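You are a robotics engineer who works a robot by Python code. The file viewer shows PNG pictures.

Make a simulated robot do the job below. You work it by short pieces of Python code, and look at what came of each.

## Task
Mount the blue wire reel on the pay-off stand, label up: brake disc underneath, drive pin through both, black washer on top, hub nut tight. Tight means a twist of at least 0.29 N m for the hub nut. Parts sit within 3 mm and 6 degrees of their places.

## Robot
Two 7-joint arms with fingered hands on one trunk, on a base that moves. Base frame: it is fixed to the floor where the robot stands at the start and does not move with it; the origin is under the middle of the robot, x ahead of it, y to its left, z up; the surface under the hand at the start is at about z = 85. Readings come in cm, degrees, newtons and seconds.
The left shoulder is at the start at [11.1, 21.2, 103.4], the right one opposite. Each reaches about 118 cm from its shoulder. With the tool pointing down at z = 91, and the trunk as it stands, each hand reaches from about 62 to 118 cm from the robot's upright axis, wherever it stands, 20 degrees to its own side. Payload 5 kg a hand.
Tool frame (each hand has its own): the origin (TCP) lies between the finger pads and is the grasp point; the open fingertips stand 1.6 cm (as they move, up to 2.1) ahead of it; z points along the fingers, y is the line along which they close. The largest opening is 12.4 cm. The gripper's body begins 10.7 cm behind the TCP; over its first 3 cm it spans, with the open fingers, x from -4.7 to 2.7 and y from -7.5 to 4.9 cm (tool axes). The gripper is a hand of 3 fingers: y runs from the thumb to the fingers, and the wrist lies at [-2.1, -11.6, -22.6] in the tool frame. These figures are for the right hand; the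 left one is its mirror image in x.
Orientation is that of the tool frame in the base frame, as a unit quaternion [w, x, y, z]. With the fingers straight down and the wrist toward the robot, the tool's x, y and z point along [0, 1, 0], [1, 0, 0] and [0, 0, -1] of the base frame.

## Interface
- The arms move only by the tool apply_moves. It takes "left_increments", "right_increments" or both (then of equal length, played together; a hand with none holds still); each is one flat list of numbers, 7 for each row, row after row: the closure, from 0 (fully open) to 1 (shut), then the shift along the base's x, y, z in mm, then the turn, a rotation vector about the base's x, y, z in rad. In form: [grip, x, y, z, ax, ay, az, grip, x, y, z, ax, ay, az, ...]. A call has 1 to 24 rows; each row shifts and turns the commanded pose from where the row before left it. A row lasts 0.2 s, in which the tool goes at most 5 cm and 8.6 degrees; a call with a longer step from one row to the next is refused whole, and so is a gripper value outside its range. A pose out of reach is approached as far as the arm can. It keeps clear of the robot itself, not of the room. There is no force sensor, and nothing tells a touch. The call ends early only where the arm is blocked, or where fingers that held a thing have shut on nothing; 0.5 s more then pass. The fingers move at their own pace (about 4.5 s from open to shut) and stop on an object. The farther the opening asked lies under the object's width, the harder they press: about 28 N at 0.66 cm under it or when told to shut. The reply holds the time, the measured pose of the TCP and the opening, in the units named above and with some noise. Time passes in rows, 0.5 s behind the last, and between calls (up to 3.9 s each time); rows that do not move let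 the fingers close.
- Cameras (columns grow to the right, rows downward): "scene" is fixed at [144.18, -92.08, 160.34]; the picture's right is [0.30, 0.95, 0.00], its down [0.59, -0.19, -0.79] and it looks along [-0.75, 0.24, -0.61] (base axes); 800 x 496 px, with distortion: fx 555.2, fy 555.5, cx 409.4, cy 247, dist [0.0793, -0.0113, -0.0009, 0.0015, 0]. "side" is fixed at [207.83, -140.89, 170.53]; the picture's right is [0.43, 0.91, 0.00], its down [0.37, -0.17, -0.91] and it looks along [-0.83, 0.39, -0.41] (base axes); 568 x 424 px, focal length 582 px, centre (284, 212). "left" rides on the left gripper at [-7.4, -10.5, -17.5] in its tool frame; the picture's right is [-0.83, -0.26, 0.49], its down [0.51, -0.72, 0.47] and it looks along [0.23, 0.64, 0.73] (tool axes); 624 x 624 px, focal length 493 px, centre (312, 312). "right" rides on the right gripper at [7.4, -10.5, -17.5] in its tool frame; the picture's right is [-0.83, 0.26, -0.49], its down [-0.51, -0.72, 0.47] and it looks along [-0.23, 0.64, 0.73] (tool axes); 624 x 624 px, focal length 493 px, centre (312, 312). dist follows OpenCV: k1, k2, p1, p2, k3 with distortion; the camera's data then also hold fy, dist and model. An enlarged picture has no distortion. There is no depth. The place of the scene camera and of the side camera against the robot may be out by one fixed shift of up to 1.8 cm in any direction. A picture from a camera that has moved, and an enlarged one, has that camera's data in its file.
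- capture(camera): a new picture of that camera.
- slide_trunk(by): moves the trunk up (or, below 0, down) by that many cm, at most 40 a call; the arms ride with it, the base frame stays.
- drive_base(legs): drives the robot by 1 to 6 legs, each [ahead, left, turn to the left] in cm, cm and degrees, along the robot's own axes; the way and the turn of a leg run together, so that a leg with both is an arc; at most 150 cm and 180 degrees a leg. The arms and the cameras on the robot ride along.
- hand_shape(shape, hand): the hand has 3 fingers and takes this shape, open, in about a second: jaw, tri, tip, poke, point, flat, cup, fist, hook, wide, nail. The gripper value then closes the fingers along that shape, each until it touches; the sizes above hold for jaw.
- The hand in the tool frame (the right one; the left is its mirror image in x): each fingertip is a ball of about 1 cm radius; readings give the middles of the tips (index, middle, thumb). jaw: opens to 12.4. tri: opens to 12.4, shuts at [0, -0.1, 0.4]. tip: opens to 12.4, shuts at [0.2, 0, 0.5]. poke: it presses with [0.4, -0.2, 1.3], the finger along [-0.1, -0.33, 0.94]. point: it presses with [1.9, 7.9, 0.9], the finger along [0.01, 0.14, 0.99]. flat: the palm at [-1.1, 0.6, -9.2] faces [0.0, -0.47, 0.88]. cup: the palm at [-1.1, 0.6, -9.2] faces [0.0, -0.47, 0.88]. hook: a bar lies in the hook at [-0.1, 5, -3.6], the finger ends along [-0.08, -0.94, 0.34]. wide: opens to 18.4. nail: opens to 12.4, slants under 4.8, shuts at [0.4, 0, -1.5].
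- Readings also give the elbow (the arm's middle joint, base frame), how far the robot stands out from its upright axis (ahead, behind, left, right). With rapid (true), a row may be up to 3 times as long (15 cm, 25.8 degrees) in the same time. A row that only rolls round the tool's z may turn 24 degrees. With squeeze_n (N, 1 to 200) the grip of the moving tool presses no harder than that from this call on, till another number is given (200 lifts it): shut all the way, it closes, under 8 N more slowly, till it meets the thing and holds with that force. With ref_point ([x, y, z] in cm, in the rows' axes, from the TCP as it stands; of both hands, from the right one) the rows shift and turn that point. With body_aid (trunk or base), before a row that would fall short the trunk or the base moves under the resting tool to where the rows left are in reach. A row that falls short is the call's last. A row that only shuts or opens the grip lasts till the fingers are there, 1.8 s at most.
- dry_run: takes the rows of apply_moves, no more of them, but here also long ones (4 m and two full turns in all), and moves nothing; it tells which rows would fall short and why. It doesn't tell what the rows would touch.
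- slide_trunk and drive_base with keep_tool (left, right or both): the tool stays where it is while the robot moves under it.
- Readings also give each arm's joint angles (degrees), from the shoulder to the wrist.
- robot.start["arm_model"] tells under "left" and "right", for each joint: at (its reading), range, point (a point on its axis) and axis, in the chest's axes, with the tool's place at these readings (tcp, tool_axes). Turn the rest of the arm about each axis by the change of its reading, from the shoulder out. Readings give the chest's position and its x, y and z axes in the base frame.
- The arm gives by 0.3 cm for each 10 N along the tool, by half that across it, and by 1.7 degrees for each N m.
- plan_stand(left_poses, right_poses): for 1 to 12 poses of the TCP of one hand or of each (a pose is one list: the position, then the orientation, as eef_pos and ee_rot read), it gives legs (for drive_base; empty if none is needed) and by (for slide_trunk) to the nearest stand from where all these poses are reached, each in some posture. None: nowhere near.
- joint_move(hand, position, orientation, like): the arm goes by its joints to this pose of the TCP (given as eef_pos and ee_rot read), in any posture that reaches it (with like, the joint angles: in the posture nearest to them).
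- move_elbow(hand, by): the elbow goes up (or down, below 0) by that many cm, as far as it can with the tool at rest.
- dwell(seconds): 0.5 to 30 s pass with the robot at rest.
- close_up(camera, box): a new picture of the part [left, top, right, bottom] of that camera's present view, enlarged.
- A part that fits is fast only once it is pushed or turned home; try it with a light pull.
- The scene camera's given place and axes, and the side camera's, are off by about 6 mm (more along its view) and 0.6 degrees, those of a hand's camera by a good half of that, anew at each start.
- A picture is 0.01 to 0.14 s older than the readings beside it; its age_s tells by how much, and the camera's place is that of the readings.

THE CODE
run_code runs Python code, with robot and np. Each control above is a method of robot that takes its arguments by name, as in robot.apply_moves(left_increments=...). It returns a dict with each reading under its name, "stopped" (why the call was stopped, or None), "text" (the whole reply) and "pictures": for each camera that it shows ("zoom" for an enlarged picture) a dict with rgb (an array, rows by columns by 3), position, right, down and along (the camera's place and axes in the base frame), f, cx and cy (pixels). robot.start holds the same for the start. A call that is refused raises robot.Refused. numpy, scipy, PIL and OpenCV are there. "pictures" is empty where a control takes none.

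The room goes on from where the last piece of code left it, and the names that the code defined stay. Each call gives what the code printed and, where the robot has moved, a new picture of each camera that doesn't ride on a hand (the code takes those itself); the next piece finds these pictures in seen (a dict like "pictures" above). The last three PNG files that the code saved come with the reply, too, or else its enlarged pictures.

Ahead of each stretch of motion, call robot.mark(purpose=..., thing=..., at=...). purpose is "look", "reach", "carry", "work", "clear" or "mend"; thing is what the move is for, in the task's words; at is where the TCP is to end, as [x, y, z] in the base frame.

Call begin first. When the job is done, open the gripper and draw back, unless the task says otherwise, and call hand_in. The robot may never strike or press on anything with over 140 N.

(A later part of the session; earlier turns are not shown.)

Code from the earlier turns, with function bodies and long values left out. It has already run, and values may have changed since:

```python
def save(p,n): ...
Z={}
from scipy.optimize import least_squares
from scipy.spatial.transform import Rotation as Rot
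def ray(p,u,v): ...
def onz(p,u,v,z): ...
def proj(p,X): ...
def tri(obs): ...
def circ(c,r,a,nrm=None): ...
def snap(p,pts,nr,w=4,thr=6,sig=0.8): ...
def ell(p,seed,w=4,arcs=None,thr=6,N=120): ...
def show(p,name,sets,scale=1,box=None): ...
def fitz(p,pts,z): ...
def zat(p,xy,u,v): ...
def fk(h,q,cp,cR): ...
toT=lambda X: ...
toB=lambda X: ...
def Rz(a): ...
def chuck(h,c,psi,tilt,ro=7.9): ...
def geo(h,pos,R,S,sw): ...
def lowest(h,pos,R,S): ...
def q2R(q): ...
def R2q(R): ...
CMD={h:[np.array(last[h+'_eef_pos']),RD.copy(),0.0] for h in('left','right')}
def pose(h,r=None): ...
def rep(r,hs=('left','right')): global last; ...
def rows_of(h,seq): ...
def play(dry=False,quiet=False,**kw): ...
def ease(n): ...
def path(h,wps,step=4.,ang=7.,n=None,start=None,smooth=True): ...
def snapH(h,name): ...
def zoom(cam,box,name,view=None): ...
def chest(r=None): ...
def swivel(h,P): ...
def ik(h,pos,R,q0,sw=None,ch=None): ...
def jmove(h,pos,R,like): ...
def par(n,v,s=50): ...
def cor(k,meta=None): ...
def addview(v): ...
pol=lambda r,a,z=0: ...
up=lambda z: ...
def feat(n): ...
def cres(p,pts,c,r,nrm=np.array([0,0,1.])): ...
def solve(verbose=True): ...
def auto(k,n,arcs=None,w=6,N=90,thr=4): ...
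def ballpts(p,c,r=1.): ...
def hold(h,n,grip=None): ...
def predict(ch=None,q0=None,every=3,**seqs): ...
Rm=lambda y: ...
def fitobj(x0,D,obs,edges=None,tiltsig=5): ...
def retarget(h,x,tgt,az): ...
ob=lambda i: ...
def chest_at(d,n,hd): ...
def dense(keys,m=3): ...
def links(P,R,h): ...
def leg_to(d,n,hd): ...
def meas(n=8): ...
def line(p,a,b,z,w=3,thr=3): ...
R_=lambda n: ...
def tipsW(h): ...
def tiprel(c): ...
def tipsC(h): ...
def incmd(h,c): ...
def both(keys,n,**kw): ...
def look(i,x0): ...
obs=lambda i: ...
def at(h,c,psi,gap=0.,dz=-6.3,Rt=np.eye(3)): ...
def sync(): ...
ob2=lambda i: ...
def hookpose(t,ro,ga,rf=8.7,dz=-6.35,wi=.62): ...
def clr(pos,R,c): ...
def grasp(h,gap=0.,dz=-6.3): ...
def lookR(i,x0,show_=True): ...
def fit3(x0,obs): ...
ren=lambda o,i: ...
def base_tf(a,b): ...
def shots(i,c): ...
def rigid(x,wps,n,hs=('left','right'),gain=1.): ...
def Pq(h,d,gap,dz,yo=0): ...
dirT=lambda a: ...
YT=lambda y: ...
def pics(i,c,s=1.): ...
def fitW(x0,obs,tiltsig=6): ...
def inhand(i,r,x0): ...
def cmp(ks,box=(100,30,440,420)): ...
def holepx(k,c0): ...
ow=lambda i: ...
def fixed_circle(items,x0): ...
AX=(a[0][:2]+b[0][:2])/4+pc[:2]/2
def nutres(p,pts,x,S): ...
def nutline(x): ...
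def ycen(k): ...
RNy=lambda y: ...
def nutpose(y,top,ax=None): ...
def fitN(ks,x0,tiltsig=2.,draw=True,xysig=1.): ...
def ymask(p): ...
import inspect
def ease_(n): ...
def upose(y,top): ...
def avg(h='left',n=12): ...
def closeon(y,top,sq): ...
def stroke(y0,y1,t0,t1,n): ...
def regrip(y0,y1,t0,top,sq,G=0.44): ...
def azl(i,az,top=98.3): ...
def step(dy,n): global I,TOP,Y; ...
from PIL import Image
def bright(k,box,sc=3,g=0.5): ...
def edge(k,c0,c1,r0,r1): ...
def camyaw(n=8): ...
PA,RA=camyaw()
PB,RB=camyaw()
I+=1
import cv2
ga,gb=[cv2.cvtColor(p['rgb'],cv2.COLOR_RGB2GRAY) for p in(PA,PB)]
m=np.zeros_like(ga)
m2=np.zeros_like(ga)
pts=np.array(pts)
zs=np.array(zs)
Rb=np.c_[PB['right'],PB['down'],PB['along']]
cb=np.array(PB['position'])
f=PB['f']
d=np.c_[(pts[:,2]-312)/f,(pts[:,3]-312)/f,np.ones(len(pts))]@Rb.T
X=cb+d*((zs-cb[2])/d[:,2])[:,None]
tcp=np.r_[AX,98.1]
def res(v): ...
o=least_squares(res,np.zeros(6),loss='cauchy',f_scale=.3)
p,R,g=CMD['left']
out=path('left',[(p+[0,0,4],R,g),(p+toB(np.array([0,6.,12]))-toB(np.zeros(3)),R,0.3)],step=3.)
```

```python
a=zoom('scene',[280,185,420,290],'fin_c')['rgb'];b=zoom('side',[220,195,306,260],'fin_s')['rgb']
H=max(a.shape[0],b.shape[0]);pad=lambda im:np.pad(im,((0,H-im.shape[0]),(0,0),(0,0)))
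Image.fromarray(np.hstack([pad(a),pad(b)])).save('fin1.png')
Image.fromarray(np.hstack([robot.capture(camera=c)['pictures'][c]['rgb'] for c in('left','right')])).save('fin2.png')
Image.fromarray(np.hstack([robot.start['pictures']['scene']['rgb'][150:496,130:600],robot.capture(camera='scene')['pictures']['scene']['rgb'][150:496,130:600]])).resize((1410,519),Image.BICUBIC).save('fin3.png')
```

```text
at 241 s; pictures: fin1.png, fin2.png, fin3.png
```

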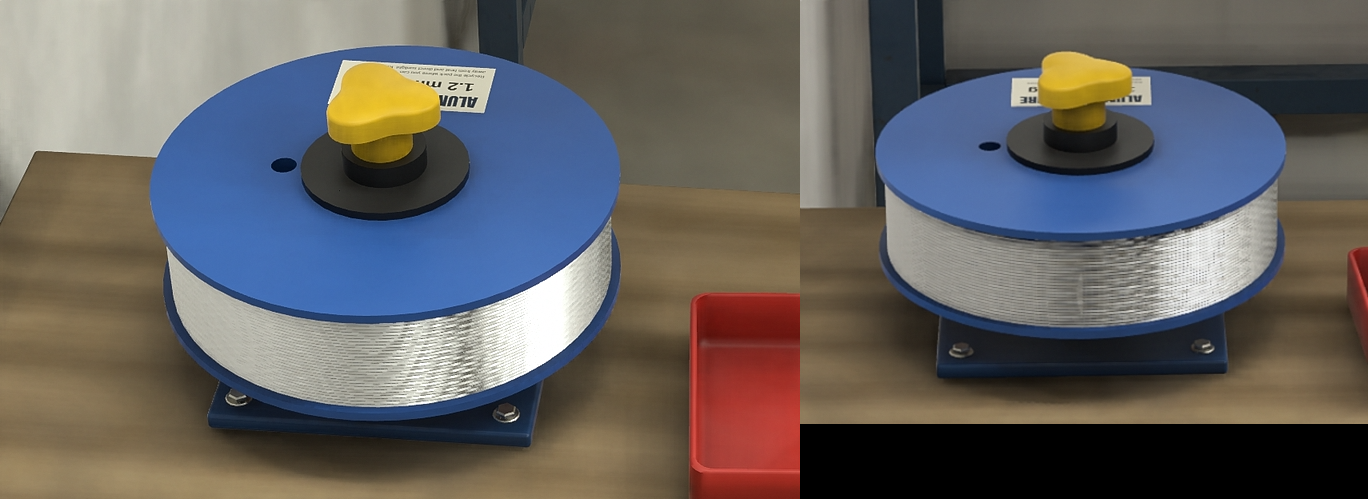

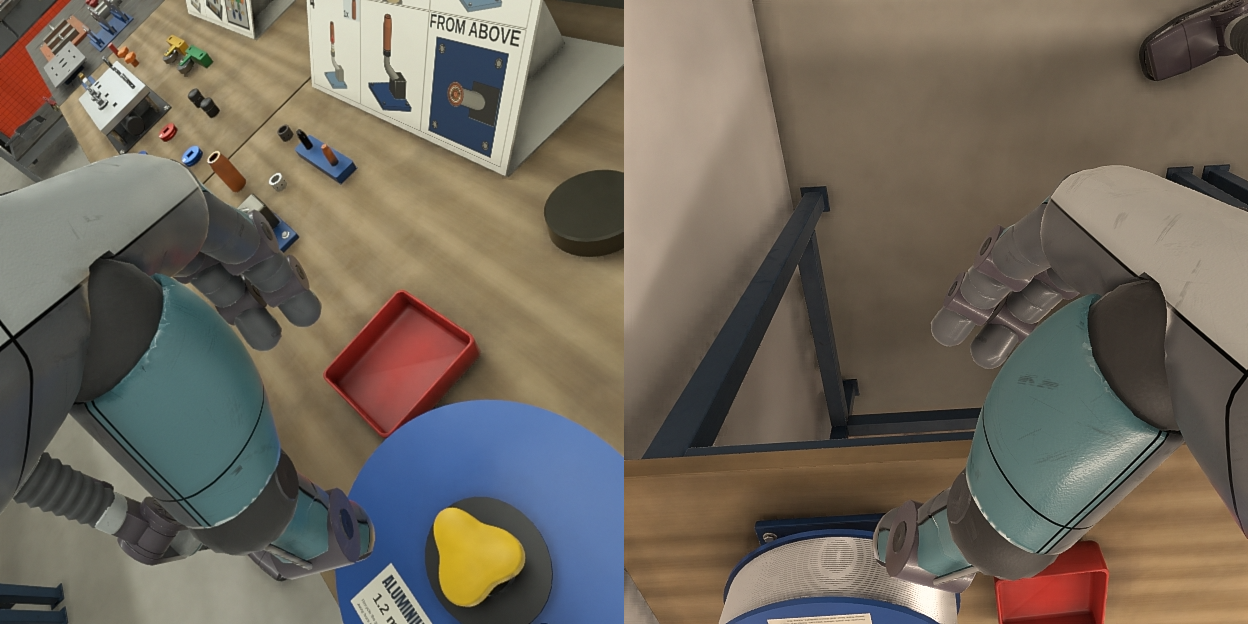

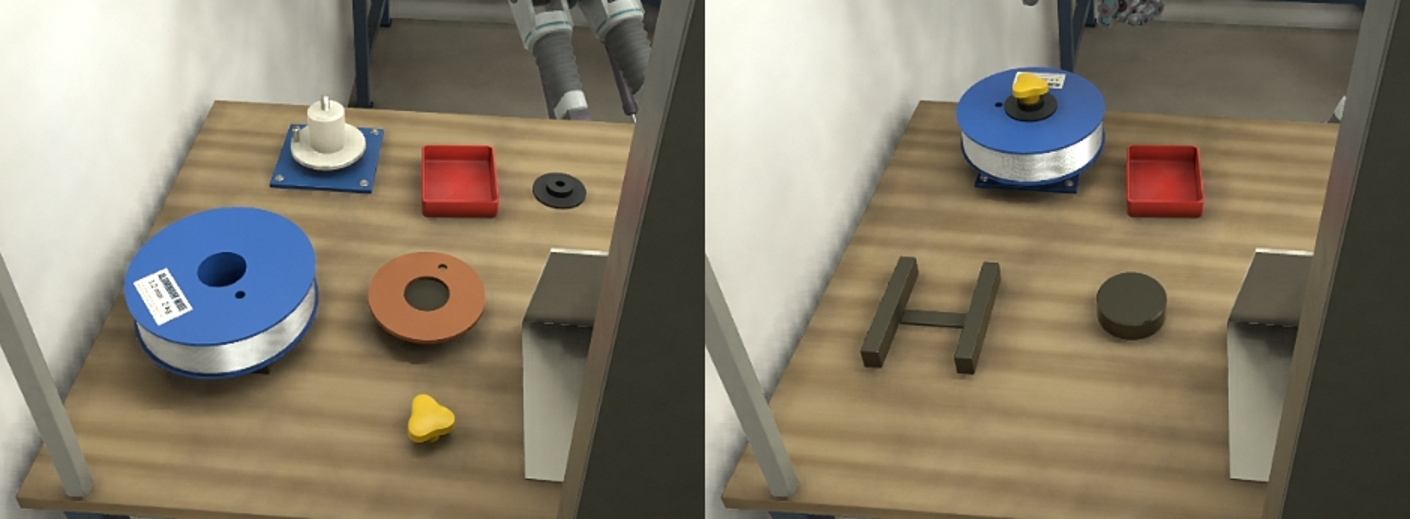

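Request:
hand_in()

```text
Handed in.
```

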